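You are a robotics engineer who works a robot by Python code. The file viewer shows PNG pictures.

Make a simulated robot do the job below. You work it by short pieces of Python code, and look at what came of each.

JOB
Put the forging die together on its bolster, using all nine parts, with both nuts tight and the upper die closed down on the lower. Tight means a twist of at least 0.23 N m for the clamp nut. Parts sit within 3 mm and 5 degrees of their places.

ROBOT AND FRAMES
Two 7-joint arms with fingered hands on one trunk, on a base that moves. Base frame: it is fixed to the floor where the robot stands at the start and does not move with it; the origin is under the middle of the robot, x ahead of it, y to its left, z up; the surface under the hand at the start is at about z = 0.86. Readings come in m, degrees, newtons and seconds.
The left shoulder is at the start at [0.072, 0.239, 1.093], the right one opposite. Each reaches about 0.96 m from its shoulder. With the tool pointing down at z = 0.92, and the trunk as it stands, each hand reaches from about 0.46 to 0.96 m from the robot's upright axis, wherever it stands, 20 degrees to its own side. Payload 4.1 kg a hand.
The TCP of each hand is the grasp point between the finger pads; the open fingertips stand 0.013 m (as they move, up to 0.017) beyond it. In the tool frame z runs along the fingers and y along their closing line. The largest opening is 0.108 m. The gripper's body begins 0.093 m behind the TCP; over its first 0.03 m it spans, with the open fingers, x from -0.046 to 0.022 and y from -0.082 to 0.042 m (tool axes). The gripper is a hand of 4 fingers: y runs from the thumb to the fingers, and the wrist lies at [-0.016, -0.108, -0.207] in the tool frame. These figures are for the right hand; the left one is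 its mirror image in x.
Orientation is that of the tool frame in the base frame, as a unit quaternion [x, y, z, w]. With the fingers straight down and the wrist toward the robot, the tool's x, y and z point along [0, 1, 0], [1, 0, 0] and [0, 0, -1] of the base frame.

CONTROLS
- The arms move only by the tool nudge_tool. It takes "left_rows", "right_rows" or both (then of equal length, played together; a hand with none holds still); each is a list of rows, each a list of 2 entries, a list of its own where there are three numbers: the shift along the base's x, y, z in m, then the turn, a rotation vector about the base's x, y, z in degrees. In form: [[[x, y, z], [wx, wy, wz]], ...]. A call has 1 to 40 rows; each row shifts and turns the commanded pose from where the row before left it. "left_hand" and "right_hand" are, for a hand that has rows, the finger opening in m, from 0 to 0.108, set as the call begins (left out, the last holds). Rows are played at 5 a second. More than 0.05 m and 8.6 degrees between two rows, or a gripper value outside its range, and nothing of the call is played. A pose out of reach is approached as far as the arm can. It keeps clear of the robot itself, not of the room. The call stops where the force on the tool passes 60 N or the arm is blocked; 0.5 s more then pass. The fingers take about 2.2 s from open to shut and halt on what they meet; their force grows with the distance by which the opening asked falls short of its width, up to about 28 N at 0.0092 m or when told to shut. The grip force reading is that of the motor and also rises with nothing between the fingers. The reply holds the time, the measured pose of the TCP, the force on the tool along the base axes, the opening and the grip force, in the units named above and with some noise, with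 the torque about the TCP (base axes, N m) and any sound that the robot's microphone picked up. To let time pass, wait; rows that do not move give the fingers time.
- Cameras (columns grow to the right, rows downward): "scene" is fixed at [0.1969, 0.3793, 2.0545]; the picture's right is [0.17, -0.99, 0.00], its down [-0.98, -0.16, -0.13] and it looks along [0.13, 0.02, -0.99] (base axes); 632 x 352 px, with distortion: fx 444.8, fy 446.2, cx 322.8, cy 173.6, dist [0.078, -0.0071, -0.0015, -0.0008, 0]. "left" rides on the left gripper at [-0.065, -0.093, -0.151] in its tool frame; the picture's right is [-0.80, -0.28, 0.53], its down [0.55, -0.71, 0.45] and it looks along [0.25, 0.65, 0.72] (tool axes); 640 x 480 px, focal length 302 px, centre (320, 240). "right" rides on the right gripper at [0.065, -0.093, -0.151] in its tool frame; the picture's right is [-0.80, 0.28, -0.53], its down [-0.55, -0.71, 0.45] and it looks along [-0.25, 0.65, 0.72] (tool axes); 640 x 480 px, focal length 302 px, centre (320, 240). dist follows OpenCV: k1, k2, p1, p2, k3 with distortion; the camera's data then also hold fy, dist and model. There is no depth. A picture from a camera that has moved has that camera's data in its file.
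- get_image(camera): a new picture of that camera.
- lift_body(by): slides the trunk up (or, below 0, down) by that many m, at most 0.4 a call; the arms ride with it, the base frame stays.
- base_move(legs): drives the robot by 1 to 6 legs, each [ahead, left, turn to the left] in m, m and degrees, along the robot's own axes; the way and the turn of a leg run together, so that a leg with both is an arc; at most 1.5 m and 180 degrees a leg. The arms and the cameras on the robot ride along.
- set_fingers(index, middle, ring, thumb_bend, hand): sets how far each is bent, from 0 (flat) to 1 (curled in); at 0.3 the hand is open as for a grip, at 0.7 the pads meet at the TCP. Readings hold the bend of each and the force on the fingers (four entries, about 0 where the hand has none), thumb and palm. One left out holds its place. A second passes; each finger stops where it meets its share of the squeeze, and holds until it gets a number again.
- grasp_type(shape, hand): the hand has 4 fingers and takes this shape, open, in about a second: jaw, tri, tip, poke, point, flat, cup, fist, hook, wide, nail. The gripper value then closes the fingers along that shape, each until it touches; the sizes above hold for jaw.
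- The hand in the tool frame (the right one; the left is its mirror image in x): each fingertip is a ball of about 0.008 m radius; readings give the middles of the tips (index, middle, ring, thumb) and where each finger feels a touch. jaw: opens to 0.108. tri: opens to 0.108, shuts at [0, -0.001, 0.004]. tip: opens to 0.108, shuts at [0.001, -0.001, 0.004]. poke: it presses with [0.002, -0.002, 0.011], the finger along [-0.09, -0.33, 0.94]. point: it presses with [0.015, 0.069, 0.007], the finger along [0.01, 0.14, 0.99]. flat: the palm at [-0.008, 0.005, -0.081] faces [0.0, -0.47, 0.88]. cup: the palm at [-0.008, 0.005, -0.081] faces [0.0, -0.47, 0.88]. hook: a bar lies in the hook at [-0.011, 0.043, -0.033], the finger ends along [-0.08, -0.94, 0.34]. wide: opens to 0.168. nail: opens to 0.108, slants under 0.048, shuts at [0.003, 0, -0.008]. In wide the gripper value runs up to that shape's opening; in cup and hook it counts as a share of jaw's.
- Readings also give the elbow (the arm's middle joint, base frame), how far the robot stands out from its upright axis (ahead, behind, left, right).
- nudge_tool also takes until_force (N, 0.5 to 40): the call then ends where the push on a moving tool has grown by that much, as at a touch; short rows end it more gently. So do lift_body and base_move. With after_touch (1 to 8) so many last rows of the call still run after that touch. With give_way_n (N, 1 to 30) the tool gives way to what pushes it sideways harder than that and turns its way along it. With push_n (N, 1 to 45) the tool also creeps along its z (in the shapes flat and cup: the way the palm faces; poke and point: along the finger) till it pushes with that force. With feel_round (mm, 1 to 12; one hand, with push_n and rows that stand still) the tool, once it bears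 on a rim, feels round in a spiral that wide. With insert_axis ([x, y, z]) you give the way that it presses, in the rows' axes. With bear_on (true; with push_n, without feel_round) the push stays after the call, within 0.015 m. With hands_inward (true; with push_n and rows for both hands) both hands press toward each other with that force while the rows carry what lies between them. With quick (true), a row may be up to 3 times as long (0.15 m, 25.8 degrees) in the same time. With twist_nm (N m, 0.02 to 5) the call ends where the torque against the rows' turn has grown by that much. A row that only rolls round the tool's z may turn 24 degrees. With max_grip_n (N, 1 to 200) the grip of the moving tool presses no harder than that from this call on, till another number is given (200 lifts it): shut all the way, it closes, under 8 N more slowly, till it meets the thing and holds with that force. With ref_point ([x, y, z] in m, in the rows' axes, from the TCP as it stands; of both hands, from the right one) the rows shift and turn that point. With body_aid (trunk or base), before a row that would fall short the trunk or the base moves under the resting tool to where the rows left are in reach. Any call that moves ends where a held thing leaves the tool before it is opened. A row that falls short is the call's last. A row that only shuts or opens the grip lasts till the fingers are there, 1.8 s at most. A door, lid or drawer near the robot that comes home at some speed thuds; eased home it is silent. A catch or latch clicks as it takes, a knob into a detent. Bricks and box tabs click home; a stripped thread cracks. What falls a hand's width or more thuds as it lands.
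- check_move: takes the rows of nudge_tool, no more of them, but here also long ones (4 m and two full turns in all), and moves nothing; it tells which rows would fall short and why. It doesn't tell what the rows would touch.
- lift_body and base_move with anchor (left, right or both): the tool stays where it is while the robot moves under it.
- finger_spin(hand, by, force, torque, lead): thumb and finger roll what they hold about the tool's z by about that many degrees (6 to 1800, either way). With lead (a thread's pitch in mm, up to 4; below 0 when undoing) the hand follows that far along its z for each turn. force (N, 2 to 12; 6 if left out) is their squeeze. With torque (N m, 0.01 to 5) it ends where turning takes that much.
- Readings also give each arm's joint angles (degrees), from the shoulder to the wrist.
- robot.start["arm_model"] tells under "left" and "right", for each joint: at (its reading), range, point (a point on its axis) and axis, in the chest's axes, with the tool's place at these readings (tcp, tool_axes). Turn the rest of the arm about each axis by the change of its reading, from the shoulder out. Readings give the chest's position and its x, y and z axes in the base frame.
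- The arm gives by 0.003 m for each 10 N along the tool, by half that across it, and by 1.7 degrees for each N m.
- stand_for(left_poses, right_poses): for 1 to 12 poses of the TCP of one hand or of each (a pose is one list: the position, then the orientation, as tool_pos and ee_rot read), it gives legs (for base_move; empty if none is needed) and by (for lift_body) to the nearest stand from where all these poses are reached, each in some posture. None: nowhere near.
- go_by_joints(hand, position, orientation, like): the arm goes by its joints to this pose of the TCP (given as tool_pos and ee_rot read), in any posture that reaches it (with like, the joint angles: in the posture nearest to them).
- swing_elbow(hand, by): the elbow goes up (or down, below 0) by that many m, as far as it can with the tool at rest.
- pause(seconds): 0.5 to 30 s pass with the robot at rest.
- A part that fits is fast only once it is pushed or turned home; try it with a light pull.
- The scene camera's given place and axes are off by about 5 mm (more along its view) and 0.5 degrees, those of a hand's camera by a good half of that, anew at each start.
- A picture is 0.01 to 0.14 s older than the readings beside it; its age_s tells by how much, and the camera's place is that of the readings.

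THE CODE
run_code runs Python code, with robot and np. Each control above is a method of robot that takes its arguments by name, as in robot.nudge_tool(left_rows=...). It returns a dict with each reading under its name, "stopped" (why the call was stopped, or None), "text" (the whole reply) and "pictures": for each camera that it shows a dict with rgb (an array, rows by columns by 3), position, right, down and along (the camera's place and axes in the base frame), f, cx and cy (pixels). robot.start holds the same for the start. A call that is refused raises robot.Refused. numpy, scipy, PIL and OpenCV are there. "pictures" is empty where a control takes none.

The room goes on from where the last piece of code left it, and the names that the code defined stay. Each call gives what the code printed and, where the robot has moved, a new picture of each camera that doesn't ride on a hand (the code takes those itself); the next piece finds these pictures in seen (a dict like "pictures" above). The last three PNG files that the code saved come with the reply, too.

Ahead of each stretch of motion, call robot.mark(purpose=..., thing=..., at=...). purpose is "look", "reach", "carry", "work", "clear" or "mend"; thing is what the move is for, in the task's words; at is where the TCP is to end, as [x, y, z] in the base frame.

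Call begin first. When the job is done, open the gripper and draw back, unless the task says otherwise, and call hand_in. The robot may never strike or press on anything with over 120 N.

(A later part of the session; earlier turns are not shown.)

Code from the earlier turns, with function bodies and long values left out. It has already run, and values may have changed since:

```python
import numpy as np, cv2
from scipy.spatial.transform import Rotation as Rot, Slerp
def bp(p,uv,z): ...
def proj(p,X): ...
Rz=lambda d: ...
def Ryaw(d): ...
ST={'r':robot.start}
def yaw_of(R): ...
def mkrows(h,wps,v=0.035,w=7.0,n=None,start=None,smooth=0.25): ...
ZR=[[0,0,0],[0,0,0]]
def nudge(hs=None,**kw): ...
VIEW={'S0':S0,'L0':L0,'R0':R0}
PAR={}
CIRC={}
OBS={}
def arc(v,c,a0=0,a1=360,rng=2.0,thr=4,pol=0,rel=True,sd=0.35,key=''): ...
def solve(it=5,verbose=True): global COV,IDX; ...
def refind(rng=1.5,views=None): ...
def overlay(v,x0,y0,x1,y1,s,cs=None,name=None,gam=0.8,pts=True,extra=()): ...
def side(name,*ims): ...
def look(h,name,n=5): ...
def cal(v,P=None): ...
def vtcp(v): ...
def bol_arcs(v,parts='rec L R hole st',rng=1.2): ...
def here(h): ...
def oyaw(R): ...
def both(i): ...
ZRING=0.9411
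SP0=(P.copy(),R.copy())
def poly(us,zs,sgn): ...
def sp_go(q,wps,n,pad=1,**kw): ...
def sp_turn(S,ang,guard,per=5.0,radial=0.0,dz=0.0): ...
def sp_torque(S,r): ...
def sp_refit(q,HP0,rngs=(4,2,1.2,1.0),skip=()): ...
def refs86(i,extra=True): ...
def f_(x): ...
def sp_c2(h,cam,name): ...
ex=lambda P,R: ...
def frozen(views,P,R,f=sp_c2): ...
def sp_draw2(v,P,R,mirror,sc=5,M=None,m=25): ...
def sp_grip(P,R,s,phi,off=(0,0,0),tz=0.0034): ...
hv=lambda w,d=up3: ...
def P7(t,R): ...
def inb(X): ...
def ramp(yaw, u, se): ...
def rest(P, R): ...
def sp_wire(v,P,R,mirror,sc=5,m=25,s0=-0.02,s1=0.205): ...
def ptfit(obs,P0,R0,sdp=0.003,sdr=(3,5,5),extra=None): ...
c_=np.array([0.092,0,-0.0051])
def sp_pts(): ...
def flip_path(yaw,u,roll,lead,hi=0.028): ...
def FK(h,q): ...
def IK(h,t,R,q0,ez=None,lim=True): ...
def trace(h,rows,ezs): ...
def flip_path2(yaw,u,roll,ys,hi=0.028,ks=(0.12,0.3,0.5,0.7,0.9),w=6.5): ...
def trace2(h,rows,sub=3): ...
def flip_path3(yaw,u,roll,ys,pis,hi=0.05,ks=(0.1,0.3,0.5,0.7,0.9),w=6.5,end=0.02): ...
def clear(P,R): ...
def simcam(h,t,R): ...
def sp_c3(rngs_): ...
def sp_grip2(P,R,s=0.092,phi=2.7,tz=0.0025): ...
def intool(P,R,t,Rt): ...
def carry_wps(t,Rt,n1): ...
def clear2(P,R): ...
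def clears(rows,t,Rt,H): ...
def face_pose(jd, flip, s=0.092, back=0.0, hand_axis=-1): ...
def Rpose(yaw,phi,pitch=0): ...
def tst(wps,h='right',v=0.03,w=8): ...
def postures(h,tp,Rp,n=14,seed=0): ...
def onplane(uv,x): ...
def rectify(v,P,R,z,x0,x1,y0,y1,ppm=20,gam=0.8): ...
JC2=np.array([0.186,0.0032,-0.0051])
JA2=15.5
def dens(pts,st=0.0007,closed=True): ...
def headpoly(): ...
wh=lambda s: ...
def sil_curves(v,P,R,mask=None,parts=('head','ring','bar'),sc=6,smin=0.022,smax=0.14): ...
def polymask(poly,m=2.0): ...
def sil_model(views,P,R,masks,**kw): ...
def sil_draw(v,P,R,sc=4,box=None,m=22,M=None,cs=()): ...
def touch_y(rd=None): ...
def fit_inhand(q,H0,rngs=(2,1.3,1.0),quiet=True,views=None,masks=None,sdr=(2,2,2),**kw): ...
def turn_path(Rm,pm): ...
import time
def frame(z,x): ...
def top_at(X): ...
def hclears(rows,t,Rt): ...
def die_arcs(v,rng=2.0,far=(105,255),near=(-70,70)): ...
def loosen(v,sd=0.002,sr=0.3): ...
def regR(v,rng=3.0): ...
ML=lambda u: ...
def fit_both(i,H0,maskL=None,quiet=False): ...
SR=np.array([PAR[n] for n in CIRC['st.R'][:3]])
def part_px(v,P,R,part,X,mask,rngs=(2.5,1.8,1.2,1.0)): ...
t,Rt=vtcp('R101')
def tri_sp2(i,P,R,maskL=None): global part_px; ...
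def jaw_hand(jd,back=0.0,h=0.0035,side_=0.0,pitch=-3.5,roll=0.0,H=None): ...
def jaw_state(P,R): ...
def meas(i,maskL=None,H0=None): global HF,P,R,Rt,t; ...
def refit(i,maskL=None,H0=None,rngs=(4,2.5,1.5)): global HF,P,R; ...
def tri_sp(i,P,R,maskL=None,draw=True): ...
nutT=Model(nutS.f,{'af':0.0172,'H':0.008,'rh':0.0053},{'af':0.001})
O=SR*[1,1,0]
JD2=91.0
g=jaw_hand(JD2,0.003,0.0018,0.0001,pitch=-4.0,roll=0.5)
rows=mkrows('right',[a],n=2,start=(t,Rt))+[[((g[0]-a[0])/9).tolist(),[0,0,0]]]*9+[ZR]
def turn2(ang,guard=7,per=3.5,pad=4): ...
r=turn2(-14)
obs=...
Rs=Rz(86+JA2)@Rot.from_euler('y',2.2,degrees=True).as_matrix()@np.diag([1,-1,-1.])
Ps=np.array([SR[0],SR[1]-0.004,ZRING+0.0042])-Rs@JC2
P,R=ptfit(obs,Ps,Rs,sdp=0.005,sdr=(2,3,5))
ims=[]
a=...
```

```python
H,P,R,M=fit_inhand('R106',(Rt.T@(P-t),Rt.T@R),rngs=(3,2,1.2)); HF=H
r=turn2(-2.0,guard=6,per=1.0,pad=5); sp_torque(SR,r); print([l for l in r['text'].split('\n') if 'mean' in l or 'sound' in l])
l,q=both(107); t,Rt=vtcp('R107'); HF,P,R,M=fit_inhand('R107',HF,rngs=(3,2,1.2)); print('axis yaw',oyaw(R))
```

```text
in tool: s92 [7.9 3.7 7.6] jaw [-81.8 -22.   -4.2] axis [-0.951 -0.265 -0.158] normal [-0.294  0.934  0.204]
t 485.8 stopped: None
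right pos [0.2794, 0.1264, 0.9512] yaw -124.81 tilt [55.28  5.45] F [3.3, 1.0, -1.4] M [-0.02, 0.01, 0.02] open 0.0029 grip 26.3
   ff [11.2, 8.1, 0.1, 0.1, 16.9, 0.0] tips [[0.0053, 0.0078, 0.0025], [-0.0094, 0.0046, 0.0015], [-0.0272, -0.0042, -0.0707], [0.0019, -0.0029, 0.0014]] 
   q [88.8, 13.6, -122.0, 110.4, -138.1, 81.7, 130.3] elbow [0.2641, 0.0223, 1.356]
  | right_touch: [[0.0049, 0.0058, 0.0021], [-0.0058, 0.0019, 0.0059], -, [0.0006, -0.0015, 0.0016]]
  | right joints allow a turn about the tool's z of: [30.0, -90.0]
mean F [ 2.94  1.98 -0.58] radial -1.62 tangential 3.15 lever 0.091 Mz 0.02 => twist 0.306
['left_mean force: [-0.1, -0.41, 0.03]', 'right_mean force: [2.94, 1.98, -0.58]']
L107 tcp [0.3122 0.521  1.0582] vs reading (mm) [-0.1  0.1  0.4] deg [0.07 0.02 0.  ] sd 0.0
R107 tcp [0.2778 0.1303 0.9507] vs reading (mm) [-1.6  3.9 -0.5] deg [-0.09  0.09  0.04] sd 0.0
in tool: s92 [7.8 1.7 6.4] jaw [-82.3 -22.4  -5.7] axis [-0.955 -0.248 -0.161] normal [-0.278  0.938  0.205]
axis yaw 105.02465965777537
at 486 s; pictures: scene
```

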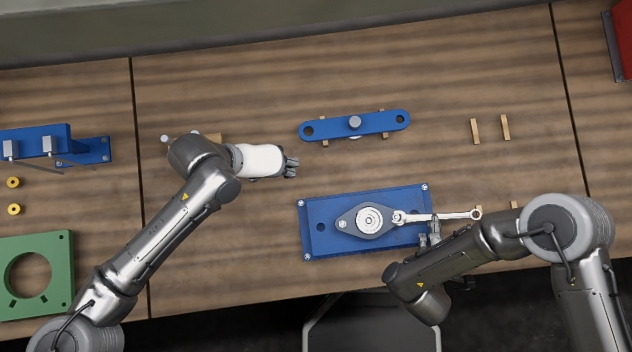

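```python
def reg(i):
    die_arcs(f'L{i}'); arc(f'L{i}','st.L',0,360,1.5,pol=-1); arc(f'L{i}','st.R',110,250,1.5,pol=-1); bol_arcs(f'L{i}','L',1.5)
    prev=max(int(k[1:]) for k in VIEW if k[0]=='R' and k[1:].isdigit() and int(k[1:])<i); v=f'R{i}'; loosen(v); rng=3.0
    for k in range(3): PAR[f'{v}.t{k}']=PAR[f'R{prev}.t{k}']; PAR[f'{v}.r{k}']=PAR[f'R{prev}.r{k}']
    for k in range(2):
        die_arcs(v,rng); arc(v,'up.hR',0,360,rng); arc(v,'up.hL',0,360,rng); arc(v,'st.R',110,250,rng,pol=-1); solve(1,verbose=False); rng=1.8
    refind(1.2,[v]); solve(1,verbose=5)
reg(107); t,Rt=vtcp('R107'); P,R=t+Rt@HF[0],Rt@HF[1]; jaw_state(P,R)
im,f=rectify('R107',O,np.eye(3),0.9494,-0.016,0.016,-0.018,0.014,16,gam=0.8)
a=np.radians(np.arange(7)*60+31); cv2.polylines(im,[f(np.c_[np.cos(a),np.sin(a)]*0.0086/np.cos(np.pi/6))],False,(0,255,0),1)
side('a.png',sil_draw('R107',P,R,3,box=(150,150,480,430),cs=['st.R']),im); side('b.png',sil_draw('L107',P,R,11,box=(335,25,425,125),cs=['st.R']))
for v in ('R104','R105','R106','R107'):
    Pn,Rn=nutT.fit([v],SR+[0,0,-0.0042],Rz(0),sd_p=(0.0007,0.0007,0.0005),sd_r=(0.05,0.05,8),rngs=(1.5,1.2,1.0),skip=('e0','e1'),quiet=True); print(v,round(oyaw(Rn),1),((Pn-SR)*1e3).round(1))
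```

```text
R107/d3.far:0.16(5) R107/d3.near:0.39(63) R107/up.hR:0.30(36) R107/st.R:0.23(9)
JAW dir 89.9 along,side,height [-8.6  3.8 10.9] pitch 0.3 roll(wall side up) -2.5
R104 1.0 [-0.2  0.5 -4.3]
R105 1.0 [ 0.3  0.4 -4.3]
R106 -0.5 [ 0.2  0.4 -4.3]
R107 -0.5 [ 0.2  0.  -4.1]
at 486 s; pictures: a.png, b.png
```

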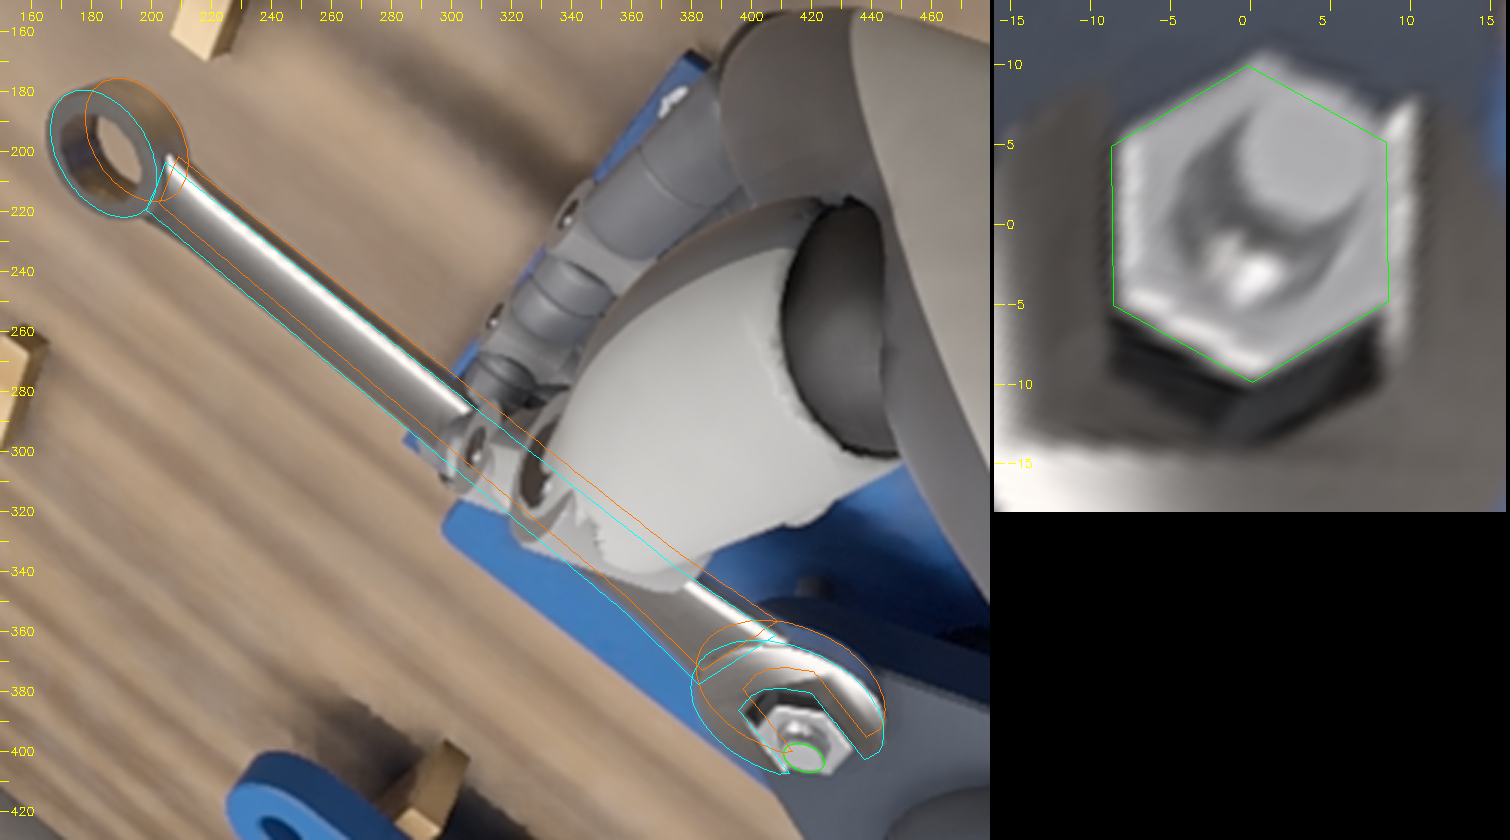

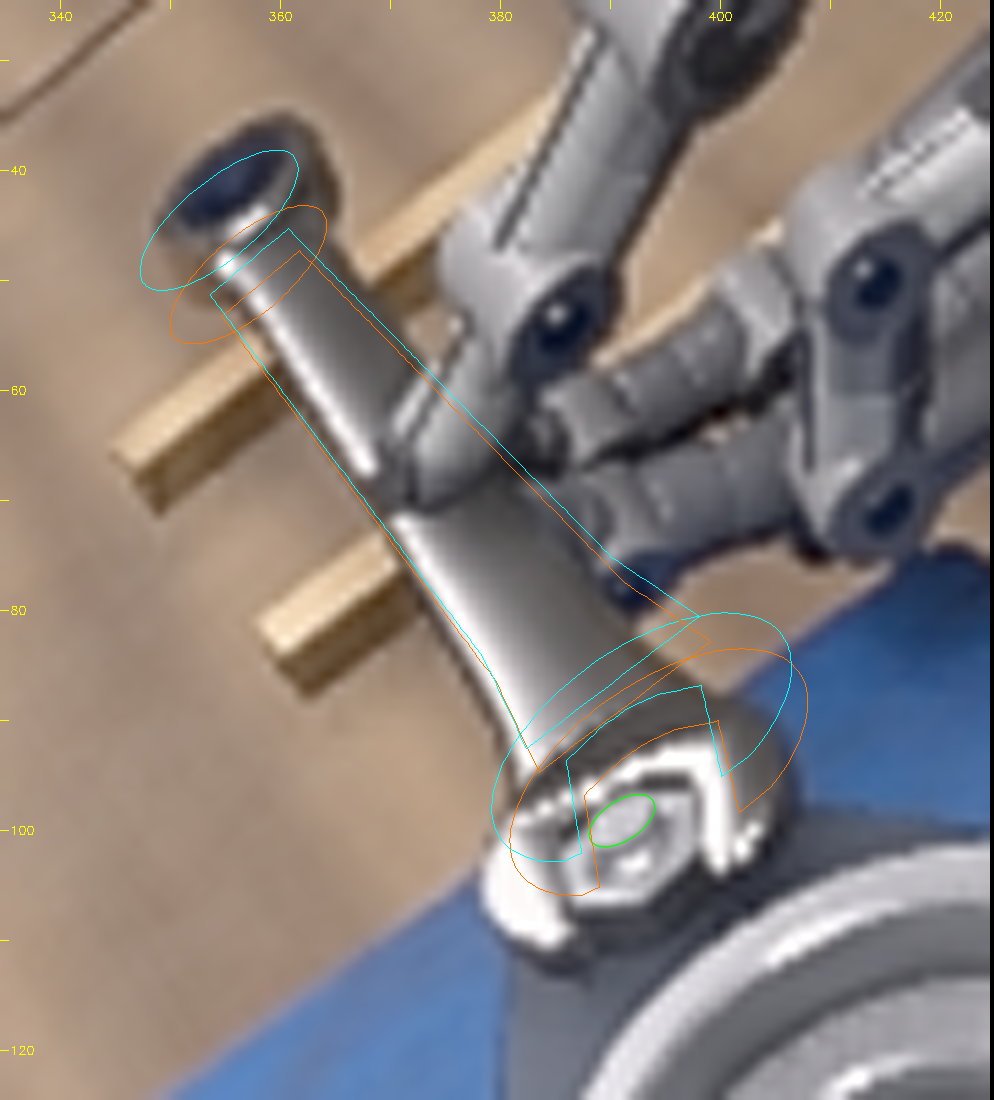

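```python
pq=cal('R107'); hp=headpoly()
obs=[('R107',np.array([0,0,-0.010]),tuple(proj(pq,P+R@[0,0,-0.010]))),('R107',np.r_[hp[0],-0.0078],(437,403.5)),('R107',np.r_[hp[6],-0.0078],(412,407.5)),('L107',np.array([0,0,-0.010]),(355.2,41.3)),('L107',np.r_[hp[6],-0.0078],(386,110)),('L107',np.r_[hp[0],-0.0078],(399.5,104))]
Rs=Rz(88+JA2)@Rot.from_euler('y',2.2,degrees=True).as_matrix()@np.diag([1,-1,-1.]); Ps=np.array([SR[0],SR[1]-0.003,ZRING+0.0045])-Rs@JC2
P,R=ptfit(obs,Ps,Rs,sdp=0.005,sdr=(1,3,5)); jaw_state(P,R); HF=(Rt.T@(P-t),Rt.T@R)
print('tips on handle',[((HF[1].T@(x-HF[0])+[0,0,0.0051])*1e3).round(1).tolist() for x in np.array(ST['r']['right_fingertips'])[[0,1,3]]],((HF[0]+HF[1]@c_)*1e3).round(1),HF[1])
side('a.png',sil_draw('R107',P,R,3,box=(150,150,480,430),cs=['st.R']),sil_draw('L107',P,R,8,box=(335,25,425,125),cs=['st.R']))
```

```text
[ 1.2  1.6 -0.5 -0.8 -0.4 -0.3  0.9 -1.3 -0.1 -1.3 -0.7 -1.  -0.4 -0.2  0.4  0.1 -0.1  0.3]
JAW dir 86.7 along,side,height [-3.4 -0.4  6.1] pitch -2.4 roll(wall side up) 0.6
tips on handle [[89.2, -5.1, 6.2], [104.3, -4.7, 6.2], [94.9, -3.2, -3.4]] [3.8 0.1 5.6] [[-0.9738 -0.036  -0.2246]
 [-0.2075 -0.2643  0.9419]
 [-0.0933  0.9638  0.2499]]
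at 486 s; pictures: a.png
```

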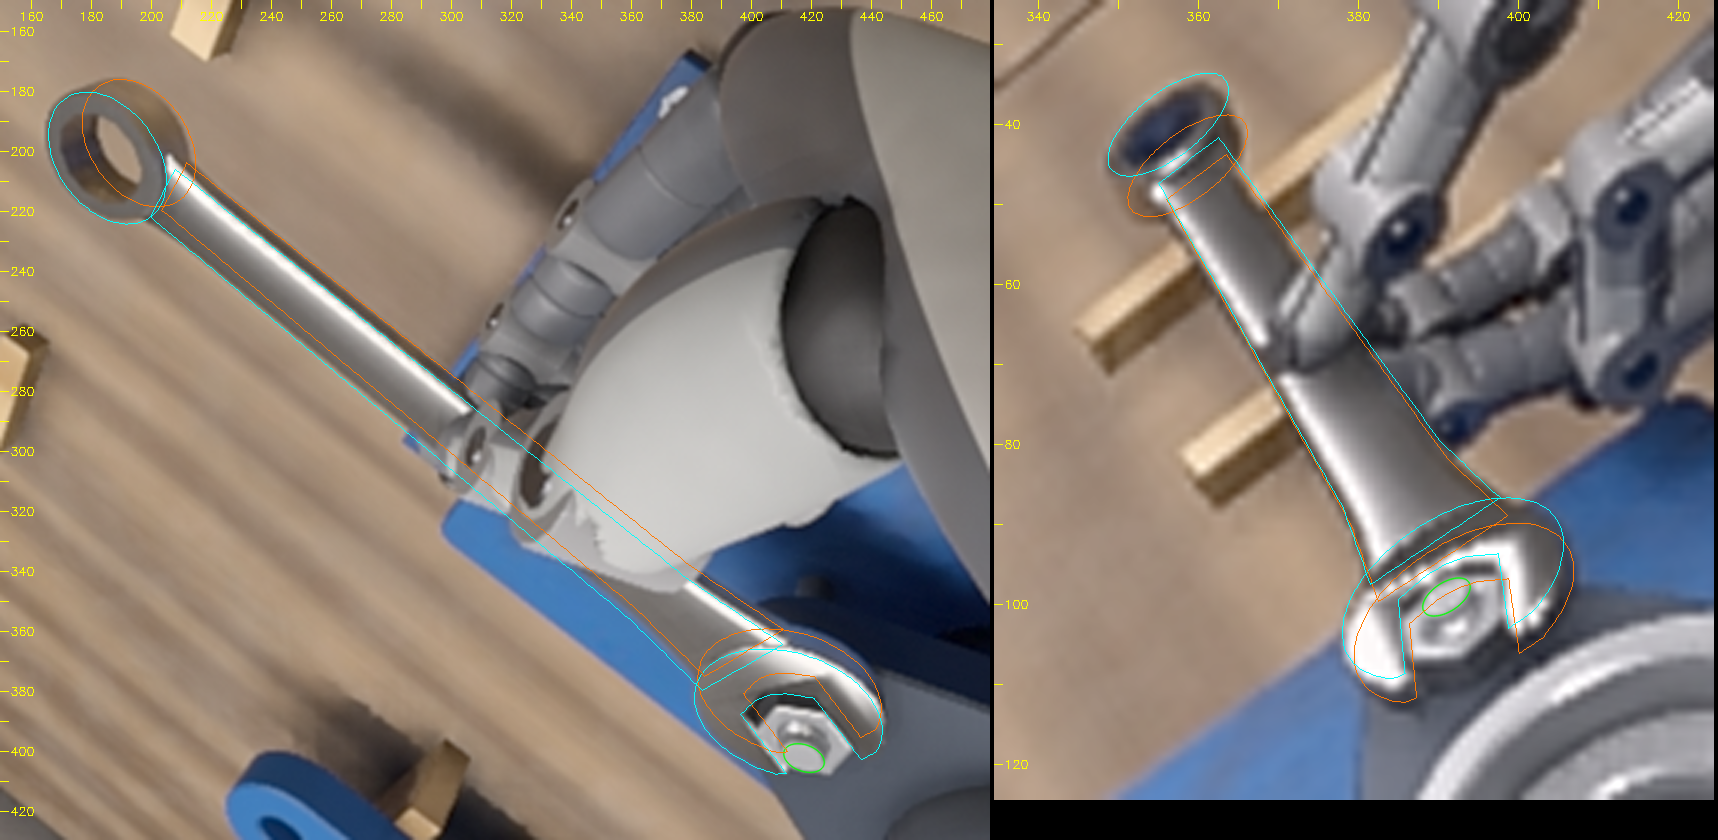

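```python
for c in ('pB.top','pS.top','pB.foot','pS.foot','bo.pR','bo.pL','bo.pRi','bo.pLi','up.knob','up.hL','up.hR'): print(c,[round(PAR[n],4) for n in CIRC[c]],[k[0] for k in OBS if k[1]==c][-8:])
p=cal('R101')
for nm,uvs in (('far block',[(72,188),(81,184),(91,190),(79,227)]),('near block',[(143,229),(151,225),(160,231),(139,261)])):
    print(nm,[((SP0[1].T@(bp(p,u,0.8727)-SP0[0]))*1e3).round(0).tolist() for u in uvs])
side('a.png',overlay('R101',50,160,190,280,7,[],gam=0.8,pts=False))
s=look('scene','S107'); im,f=rectify('S107',SP0[0]*[1,1,0],SP0[1],0.8727,-0.03,0.22,-0.06,0.06,4); side('b.png',im)
```

```text
pB.top [np.float64(0.3769), np.float64(0.7228), np.float64(1.0172), np.float64(0.0134)] ['R88']
pS.top [np.float64(0.3575), np.float64(0.7899), np.float64(1.0165), np.float64(0.0101)] ['R88']
pB.foot [np.float64(0.3769), np.float64(0.7228), np.float64(0.895), np.float64(0.013)] []
pS.foot [np.float64(0.3575), np.float64(0.7899), np.float64(0.895), np.float64(0.0105)] []
bo.pR [np.float64(0.2837), np.float64(0.1667), np.float64(0.9045), np.float64(0.0136)] ['R69', 'L70', 'R70', 'L71', 'R71', 'R72', 'R88', 'R93']
bo.pL [np.float64(0.2145), np.float64(0.3962), np.float64(0.9045), np.float64(0.0111)] ['L84', 'L101', 'L102', 'L103', 'L104', 'L105', 'L106', 'L107']
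bo.pRi [np.float64(0.2837), np.float64(0.1667), np.float64(0.9033), np.float64(0.0128)] ['R69', 'L70', 'R70', 'L71', 'R71', 'R72', 'R88', 'R93']
bo.pLi [np.float64(0.2145), np.float64(0.3962), np.float64(0.9033), np.float64(0.0103)] ['L84', 'L101', 'L102', 'L103', 'L104', 'L105', 'L106', 'L107']
up.knob [np.float64(0.4882), np.float64(0.3533), np.float64(0.9478), np.float64(0.0158)] ['L79', 'L80', 'L81', 'L82', 'L83', 'L84', 'L86', 'L88']
up.hL [np.float64(0.4531), np.float64(0.4684), np.float64(0.9119), np.float64(0.0124)] ['L86', 'R101', 'R102', 'R103', 'R104', 'R105', 'R106', 'R107']
up.hR [np.float64(0.5224), np.float64(0.239), np.float64(0.9119), np.float64(0.0101)] ['R93', 'R101', 'R102', 'R103', 'R104', 'R105', 'R106', 'R107']
far block [[138.0, -35.0, -8.0], [128.0, -51.0, -8.0], [118.0, -51.0, -8.0], [133.0, 39.0, -7.0]]
near block [[61.0, -36.0, -8.0], [54.0, -52.0, -8.0], [43.0, -51.0, -8.0], [57.0, 40.0, -8.0]]
at 486 s; pictures: a.png, b.png
```

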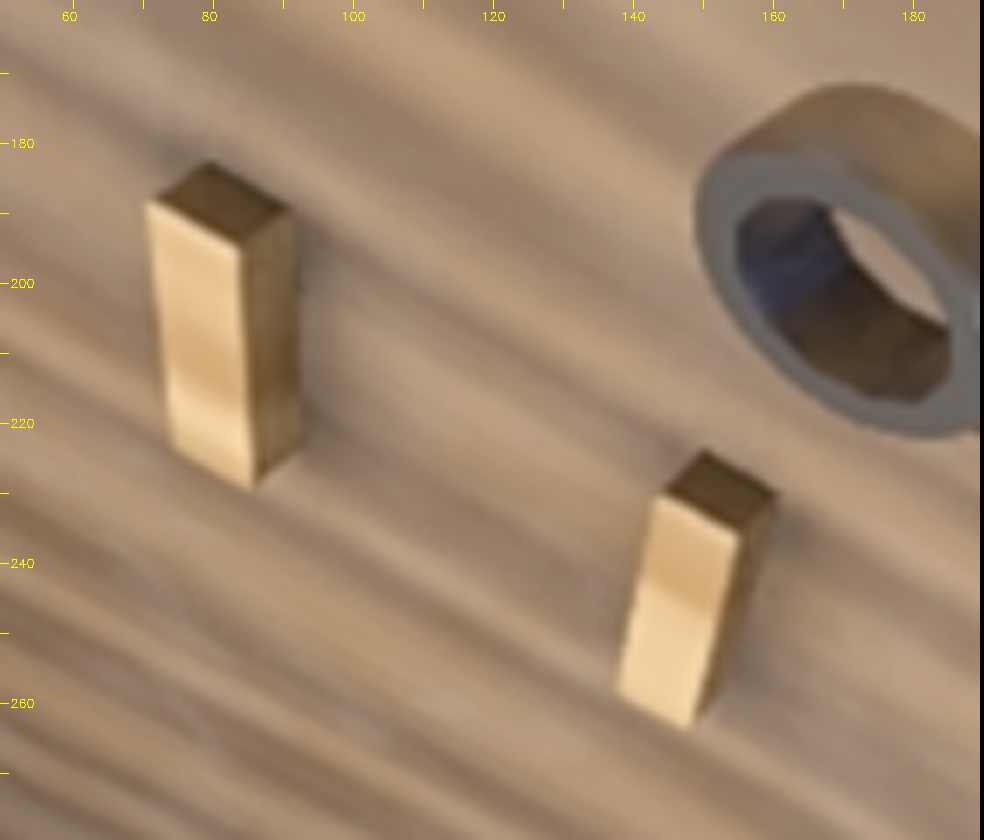

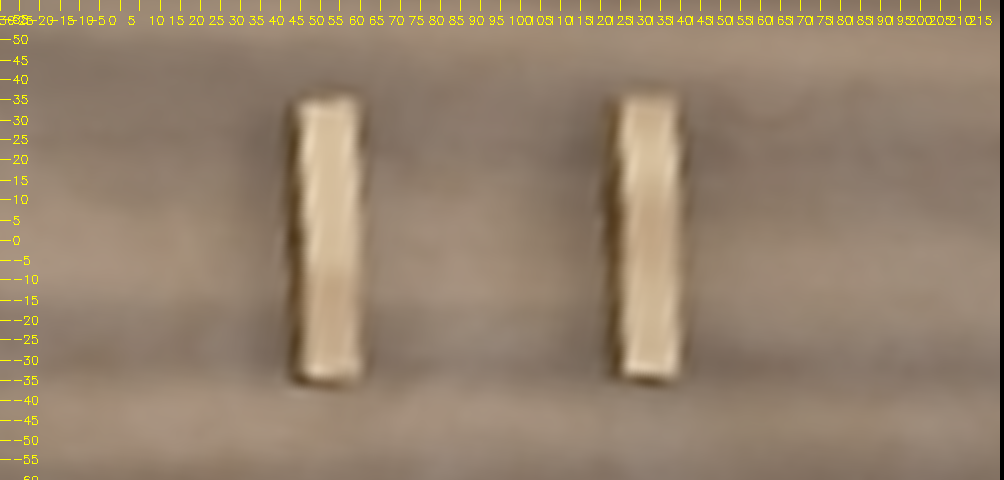

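```python
t,Rt=here('right'); c=np.array([SR[0]-t[0],SR[1]-t[1],0]); ang=4.0
rows=[[((c-Rz(ang)@c)/2).tolist(),[0,0,ang/2]]]*2+[[(Rz(89.5)@[-d,0,z]).tolist(),[0,0,0]] for d,z in ((0.002,0),(0.004,0),(0.005,0),(0.005,0.0005),(0.005,0.001),(0.004,0.002))]
robot.mark(purpose='clear',thing='nut',at=(t+Rz(89.5)@[-0.025,0,0.003]).tolist())
r=nudge(right_rows=rows,until_force=7)
l,q=both(108); reg(108); t,Rt=vtcp('R108'); P,R=t+Rt@HF[0],Rt@HF[1]; jaw_state(P,R)
side('a.png',sil_draw('R108',P,R,3,box=(150,150,480,440),cs=['st.R']),sil_draw('L108',P,R,7,box=(325,15,425,125),cs=['st.R']))
```

```text
t 487.9 stopped: None
right pos [0.2834, 0.104, 0.9539] yaw -121.71 tilt [54.78  9.14] F [-0.5, 0.1, 0.1] M [0.13, -0.01, -0.04] open 0.0009 grip 26.1
   ff [15.2, 5.7, 0.1, 0.1, 20.6, 0.1] tips [[0.0096, 0.01, 0.0041], [-0.0094, 0.0046, 0.0015], [-0.0272, -0.0042, -0.0707], [0.0019, -0.0029, 0.0014]] 
   q [89.7, 16.8, -124.9, 115.1, -142.8, 80.0, 130.9] elbow [0.2687, 0.0037, 1.3698]
  | right_touch: [[0.0107, 0.0057, 0.0033], [-0.0081, 0.0024, 0.0034], -, [0.0022, -0.001, 0.002]]
  | right joints allow a turn about the tool's z of: [30.0, -90.0]
L108 tcp [0.3119 0.5211 1.0582] vs reading (mm) [-0.1  0.1  0.3] deg [0.06 0.01 0.01] sd 0.0
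R108 tcp [0.2812 0.1063 0.9544] vs reading (mm) [-2.2  2.3  0.5] deg [-0.13  0.15 -0.25] sd 0.0
R108/d3.near:0.18(61) R108/up.hR:0.31(36) R108/st.R:0.35(8)
JAW dir 89.9 along,side,height [-24.7   0.6   7.8] pitch -2.1 roll(wall side up) 0.7
at 488 s; pictures: scene, a.png
```

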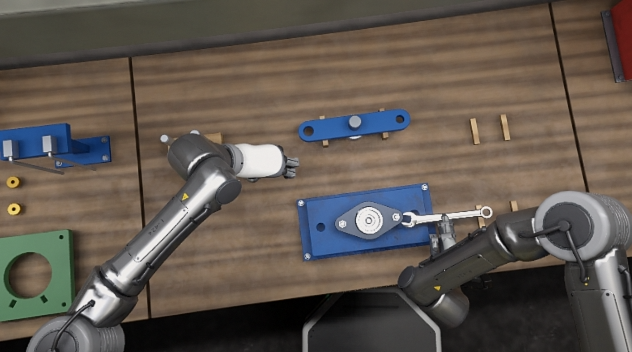

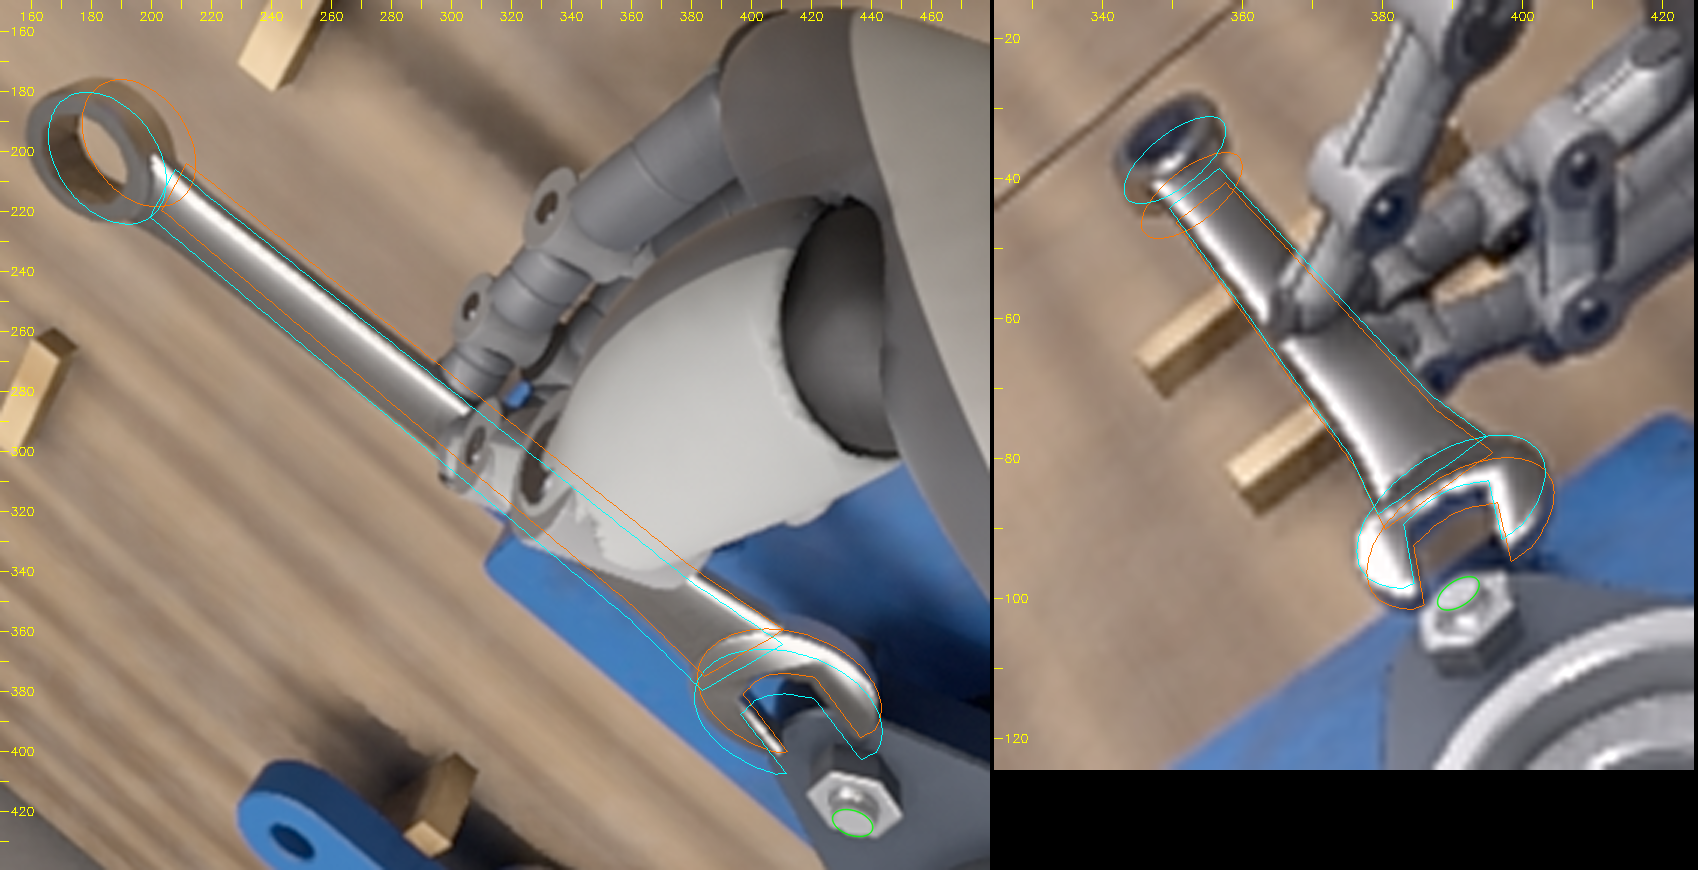

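```python
Pn,Rn=nutT.fit(['R108'],SR+[0,0,-0.0042],Rz(0),sd_p=(0.0007,0.0007,0.0005),sd_r=(0.05,0.05,8),rngs=(1.5,1.2,1.0),skip=('e0','e1'),quiet=True); print('nut yaw',round(oyaw(Rn),1))
obs=[('R108',np.array([0,0,-0.010]),(178.7,201.5)),('R108',np.r_[hp[0],-0.0078],(436,396.5)),('R108',np.r_[hp[6],-0.0078],(410.5,401.5)),('L108',np.array([0,0,-0.010]),(349,34.3)),('L108',np.r_[hp[6],-0.0078],(384.7,100)),('L108',np.r_[hp[0],-0.0078],(397.5,92.5))]
P,R=ptfit(obs,P,R,sdp=0.005,sdr=(1.5,3,5)); HF=(Rt.T@(P-t),Rt.T@R); print(((HF[0]+HF[1]@c_)*1e3).round(1),HF[1])
def lay_pose(roll=-68,up=0.0,H=None):
    H=H or HF; Rs=SP0[1]@Rot.from_euler('x',roll,degrees=True).as_matrix(); a=np.radians(abs(roll))
    C=SP0[0]+SP0[1]@(c_+[0,0.005,0]); C[2]=0.8727+0.0072*np.sin(a)+0.0022+up; Rt_=Rs@H[1].T
    return C-Rt_@(H[0]+H[1]@c_),Rt_
g=lay_pose(up=0.02); print(g, yaw_of(g[1]))
tl,Rl=here('left'); PB=np.array([0.3769,0.7228,1.0172]); preB=(PB+[0,0,0.03],Ryaw(-55))
best=[]
for Rm,pm in [(frame([0.62,0.55,-0.52],[0.65,-0.05,0.75]),np.array([0.38,0.05,1.06])),(frame([0.8,0.4,-0.45],[0.5,-0.1,0.85]),np.array([0.38,0.04,1.06])),(frame([0.9,0.3,-0.3],[0.3,0.0,0.95]),np.array([0.40,0.04,1.06])),(frame([0.7,0.35,-0.6],[0.6,0.15,0.78]),np.array([0.40,0.04,1.06]))]:
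    sl=Slerp([0,1],Rot.from_matrix([Rt,Rm])); sl2=Slerp([0,1],Rot.from_matrix([Rm,g[1]]))
    wps=[(t+[0.01,-0.02,0.05],sl(0.15).as_matrix()),(pm,Rm),(g[0]+[-0.02,0,0.05],sl2(0.85).as_matrix()),g]
    rows=mkrows('right',wps,v=0.025,w=7,start=(t,Rt))+[ZR]
    tx=robot.check_move(right_rows=rows)['text'].split('\n')[0]; print(len(rows),tx[:200],min(clears(rows,t,Rt,HF)[2:-3]),min(hclears(rows,t,Rt))); best.append((rows,tx))
```

```text
nut yaw -0.9
[ 0.3  0.6 -0.8  0.   0.  -0.2  0.7 -0.2  0.5 -1.2  0.3  0.3 -0.1 -0.3  0.2  0.1 -0.7  0.1]
[ 5.5 -0.   4.5] [[-0.9817 -0.0307 -0.1879]
 [-0.1736 -0.2602  0.9498]
 [-0.078   0.9651  0.2501]]
(array([ 0.5474, -0.0089,  0.9054]), array([[-0.4501,  0.7049,  0.5483],
       [ 0.892 ,  0.3832,  0.2396],
       [-0.0412,  0.5969, -0.8013]])) 28.53073801410759
34 right hand would fall short: row 20, 21, 22, 23, 24, 25, 26, 27, 28, 29, 30, 32 (row 20: joint 3, 5 at its end (1 is at the shoulder); short by 0.015 m and 7.0 degrees; another posture of the arm reac 15 24
33 right hand would fall short: row 20, 21, 22, 23, 24, 25, 26, 27, 28, 29, 30 (row 20: joint 3, 5 at its end (1 is at the shoulder); short by 0.015 m and 7.0 degrees; another posture of the arm reaches  15 24
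33 right hand would fall short: row 20, 21, 22, 23, 24, 25, 26, 27, 28, 29, 30, 32 (row 20: joint 3, 5 at its end (1 is at the shoulder); short by 0.014 m and 7.0 degrees; another posture of the arm reac 14 24
33 right hand would fall short: row 21, 22, 23, 24, 25, 26, 27, 28, 29, 30, 32 (row 21: joint 3, 5 at its end (1 is at the shoulder); short by 0.007 m and 3.0 degrees; another posture of the arm reaches  14 24
at 488 s; pictures: scene
```

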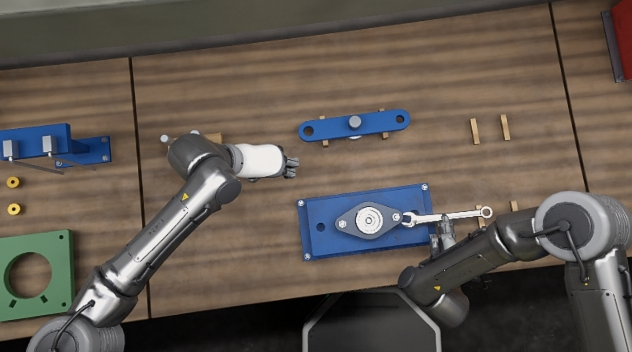

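```python
postures('right',*g,n=10)
def back_path(Rm,pm,g):
    sl=Slerp([0,1],Rot.from_matrix([Rt,Rm])); sl2=Slerp([0,1],Rot.from_matrix([Rm,g[1]]))
    return [(t+[0.005,-0.02,0.05],sl(0.15).as_matrix()),(pm,Rm),(g[0]+[-0.02,0,0.05],sl2(0.88).as_matrix()),g]
rs=np.random.RandomState(2); res=[]; t0=time.time(); k=0
while k<170 and time.time()-t0<200:
    Rm=Rot.random(random_state=rs).as_matrix(); a1=np.degrees(Rot.from_matrix(Rm@Rt.T).magnitude()); a2=np.degrees(Rot.from_matrix(Rm@g[1].T).magnitude())
    if a1+a2>225 or min(a1,a2)<40: continue
    pm=np.array([rs.uniform(0.25,0.5),rs.uniform(-0.1,0.15),rs.uniform(1.03,1.12)]); k+=1
    rows=mkrows('right',back_path(Rm,pm,g),v=0.03,w=7.8,start=(t,Rt))
    if len(rows)>39: rows=mkrows('right',back_path(Rm,pm,g),n=39,start=(t,Rt))
    try: tx=robot.check_move(right_rows=rows)['text'].split('\n')[0]
    except robot.Refused as e: continue
    nb=0 if 'every row' in tx else len(tx.split('(')[0].split(','))
    res.append((nb,a1+a2,Rm,pm,tx[:140]))
res.sort(key=lambda x:(x[0],x[1])); print(k,time.time()-t0)
for x in res[:12]: print(x[0],round(x[1]),'z',x[2][:,2].round(2),'x',x[2][:,0].round(2),x[3].round(2),x[4])
```

```text
(np.float64(1.02), [15.0, 16.0, -8.0, 83.0, 33.0, -22.0, -18.0], [0.03, -0.16, 1.02])
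    (np.float64(1.04), [16.0, 25.0, -23.0, 79.0, 12.0, -12.0, 16.0], [0.04, -0.21, 1.04])
    (np.float64(1.06), [18.0, 29.0, -29.0, 71.0, -22.0, -4.0, 56.0], [0.05, -0.23, 1.06])
    (np.float64(1.06), [18.0, 30.0, -29.0, 68.0, -39.0, -1.0, 73.0], [0.06, -0.23, 1.06])
    (np.float64(1.08), [38.0, -18.0, 60.0, 84.0, 32.0, -60.0, -80.0], [0.08, 0.06, 1.08])
    (np.float64(1.13), [26.0, 42.0, -36.0, 68.0, -138.0, 1.0, -172.0], [0.1, -0.29, 1.13])
    (np.float64(1.13), [27.0, 43.0, -36.0, 73.0, -163.0, 5.0, -146.0], [0.11, -0.29, 1.13])
    (np.float64(1.13), [27.0, 43.0, -36.0, 73.0, -161.0, 5.0, -149.0], [0.11, -0.29, 1.13])
    (np.float64(1.21), [44.0, 51.0, -81.0, 65.0, -79.0, -25.0, 160.0], [0.17, -0.29, 1.21])
170 113.62872672080994
0 184 z [ 0.64 -0.16 -0.75] x [-0.77 -0.19 -0.61] [0.45 0.03 1.07] every row is in reach
0 185 z [ 0.94 -0.22 -0.25] x [-0.32 -0.73 -0.6 ] [0.42 0.08 1.08] every row is in reach
0 186 z [ 0.88 -0.33 -0.33] x [-0.42 -0.87 -0.25] [ 0.48 -0.04  1.12] every row is in reach
0 186 z [ 0.81  0.16 -0.56] x [-0.55 -0.08 -0.83] [0.47 0.09 1.07] every row is in reach
0 188 z [ 0.58 -0.26 -0.77] x [-0.72 -0.61 -0.33] [ 0.45 -0.08  1.11] every row is in reach
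0 191 z [ 0.94 -0.34 -0.04] x [-0.34 -0.9  -0.26] [0.37 0.05 1.11] every row is in reach
0 191 z [ 0.93 -0.36 -0.1 ] x [-0.37 -0.92 -0.13] [0.46 0.1  1.09] every row is in reach
0 191 z [ 0.85  0.36 -0.38] x [-0.01 -0.71 -0.7 ] [0.48 0.06 1.04] every row is in reach
0 191 z [ 0.39  0.7  -0.6 ] x [ 0.89 -0.12  0.43] [ 0.42 -0.    1.07] every row is in reach
0 191 z [ 0.73 -0.61 -0.32] x [-0.62 -0.39 -0.68] [0.46 0.02 1.11] every row is in reach
0 191 z [ 0.49 -0.07 -0.87] x [-0.66 -0.68 -0.31] [0.44 0.08 1.11] every row is in reach
0 191 z [ 0.29 -0.06 -0.95] x [-0.95 -0.13 -0.28] [0.4  0.06 1.1 ] every row is in reach
at 488 s; pictures: scene
```

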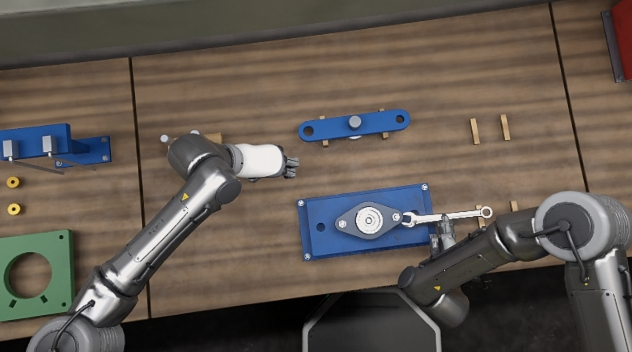

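```python
def ext(rows,start,seq):
    rw=list(rows); p_,R_=start
    for X,Rn in seq: rw.append([(X-p_).tolist(),np.degrees(Rot.from_matrix(Rn@R_.T).as_rotvec()).tolist()]); p_,R_=X,Rn
    return rw
g0_=lay_pose(); bk=SP0[1]@[0,-1,0]; obsR=(np.array([0.37,0.02,1.0]),Ryaw(75))
tail=[g0_,(g0_[0]+bk*0.012+[0,0,0.004],g0_[1]),(g0_[0]+bk*0.04+[0,0,0.05],g0_[1]),obsR]
ok=None
for x in [res[k] for k in (3,0,1,2,4,5,6,8)]:
    rows=mkrows('right',back_path(x[2],x[3]*[1,1,1],g),n=33,start=(t,Rt))+[ZR]
    tx=robot.check_move(right_rows=ext(rows,g,tail))['text'].split('\n')[0]; mx=max(np.linalg.norm(y[1]) for y in rows)
    print(x[2][:,2].round(2),round(mx,1),min(clears(rows,t,Rt,HF)[2:-3]),min(hclears(rows,t,Rt)),tx[:170])
    if 'every row' in tx and mx<8.5 and ok is None: ok=rows
```

```text
[ 0.81  0.16 -0.56] 6.9 27 24 every row is in reach
[ 0.64 -0.16 -0.75] 6.8 26 24 every row is in reach
[ 0.94 -0.22 -0.25] 6.9 30 24 every row is in reach
[ 0.88 -0.33 -0.33] 7.4 29 24 every row is in reach
[ 0.58 -0.26 -0.77] 6.9 31 24 every row is in reach
[ 0.94 -0.34 -0.04] 7.2 28 24 every row is in reach
[ 0.93 -0.36 -0.1 ] 7.3 28 24 every row is in reach
[ 0.39  0.7  -0.6 ] 7.1 24 24 every row is in reach
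at 488 s; pictures: scene
```

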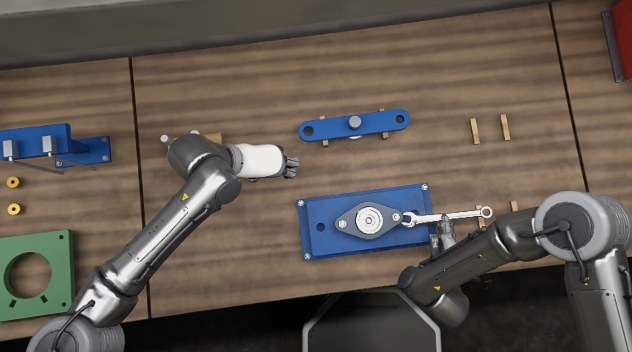

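```python
robot.mark(purpose='carry',thing='spanner',at=g0_[0].tolist())
r=nudge(right_rows=ok)
l,q=both(109); t,Rt=vtcp('R109'); P,R=t+Rt@HF[0],Rt@HF[1]
side('a.png',sil_draw('R109',P,R,4,box=(130,140,480,440))); side('b.png',sil_draw('L109',P,R,9,m=25))
```

```text
t 496.0 stopped: None
right pos [0.5482, -0.0092, 0.9056] yaw 28.97 tilt [31.23 13.2 ] F [0.2, 1.0, -1.9] M [0.03, 0.02, -0.05] open 0.0021 grip 26.3
   ff [12.7, 7.4, 0.1, 0.0, 20.5, 0.1] tips [[0.0088, 0.0082, 0.0038], [-0.0136, 0.0048, 0.0011], [-0.0272, -0.0042, -0.0707], [0.0017, -0.0054, 0.0021]] 
   q [28.7, 44.5, -46.5, 65.2, -105.2, -7.1, 160.7] elbow [0.1091, -0.2907, 1.1425]
  | right_touch: [[0.0083, 0.0049, 0.003], [-0.0136, -0.0001, 0.0012], -, [0.0008, -0.0019, 0.0016]]
  | right joints allow a turn about the tool's z of: [0.0, 0.0]
L109 tcp [0.3118 0.5194 1.0587] vs reading (mm) [ 0.1 -0.7  1. ] deg [-0.05 -0.04  0.04] sd 0.0
R109 tcp [ 0.5484 -0.0083  0.9071] vs reading (mm) [0.2 0.9 1.5] deg [ 0.12 -0.14 -0.02] sd 0.0
at 496 s; pictures: scene, a.png, b.png
```

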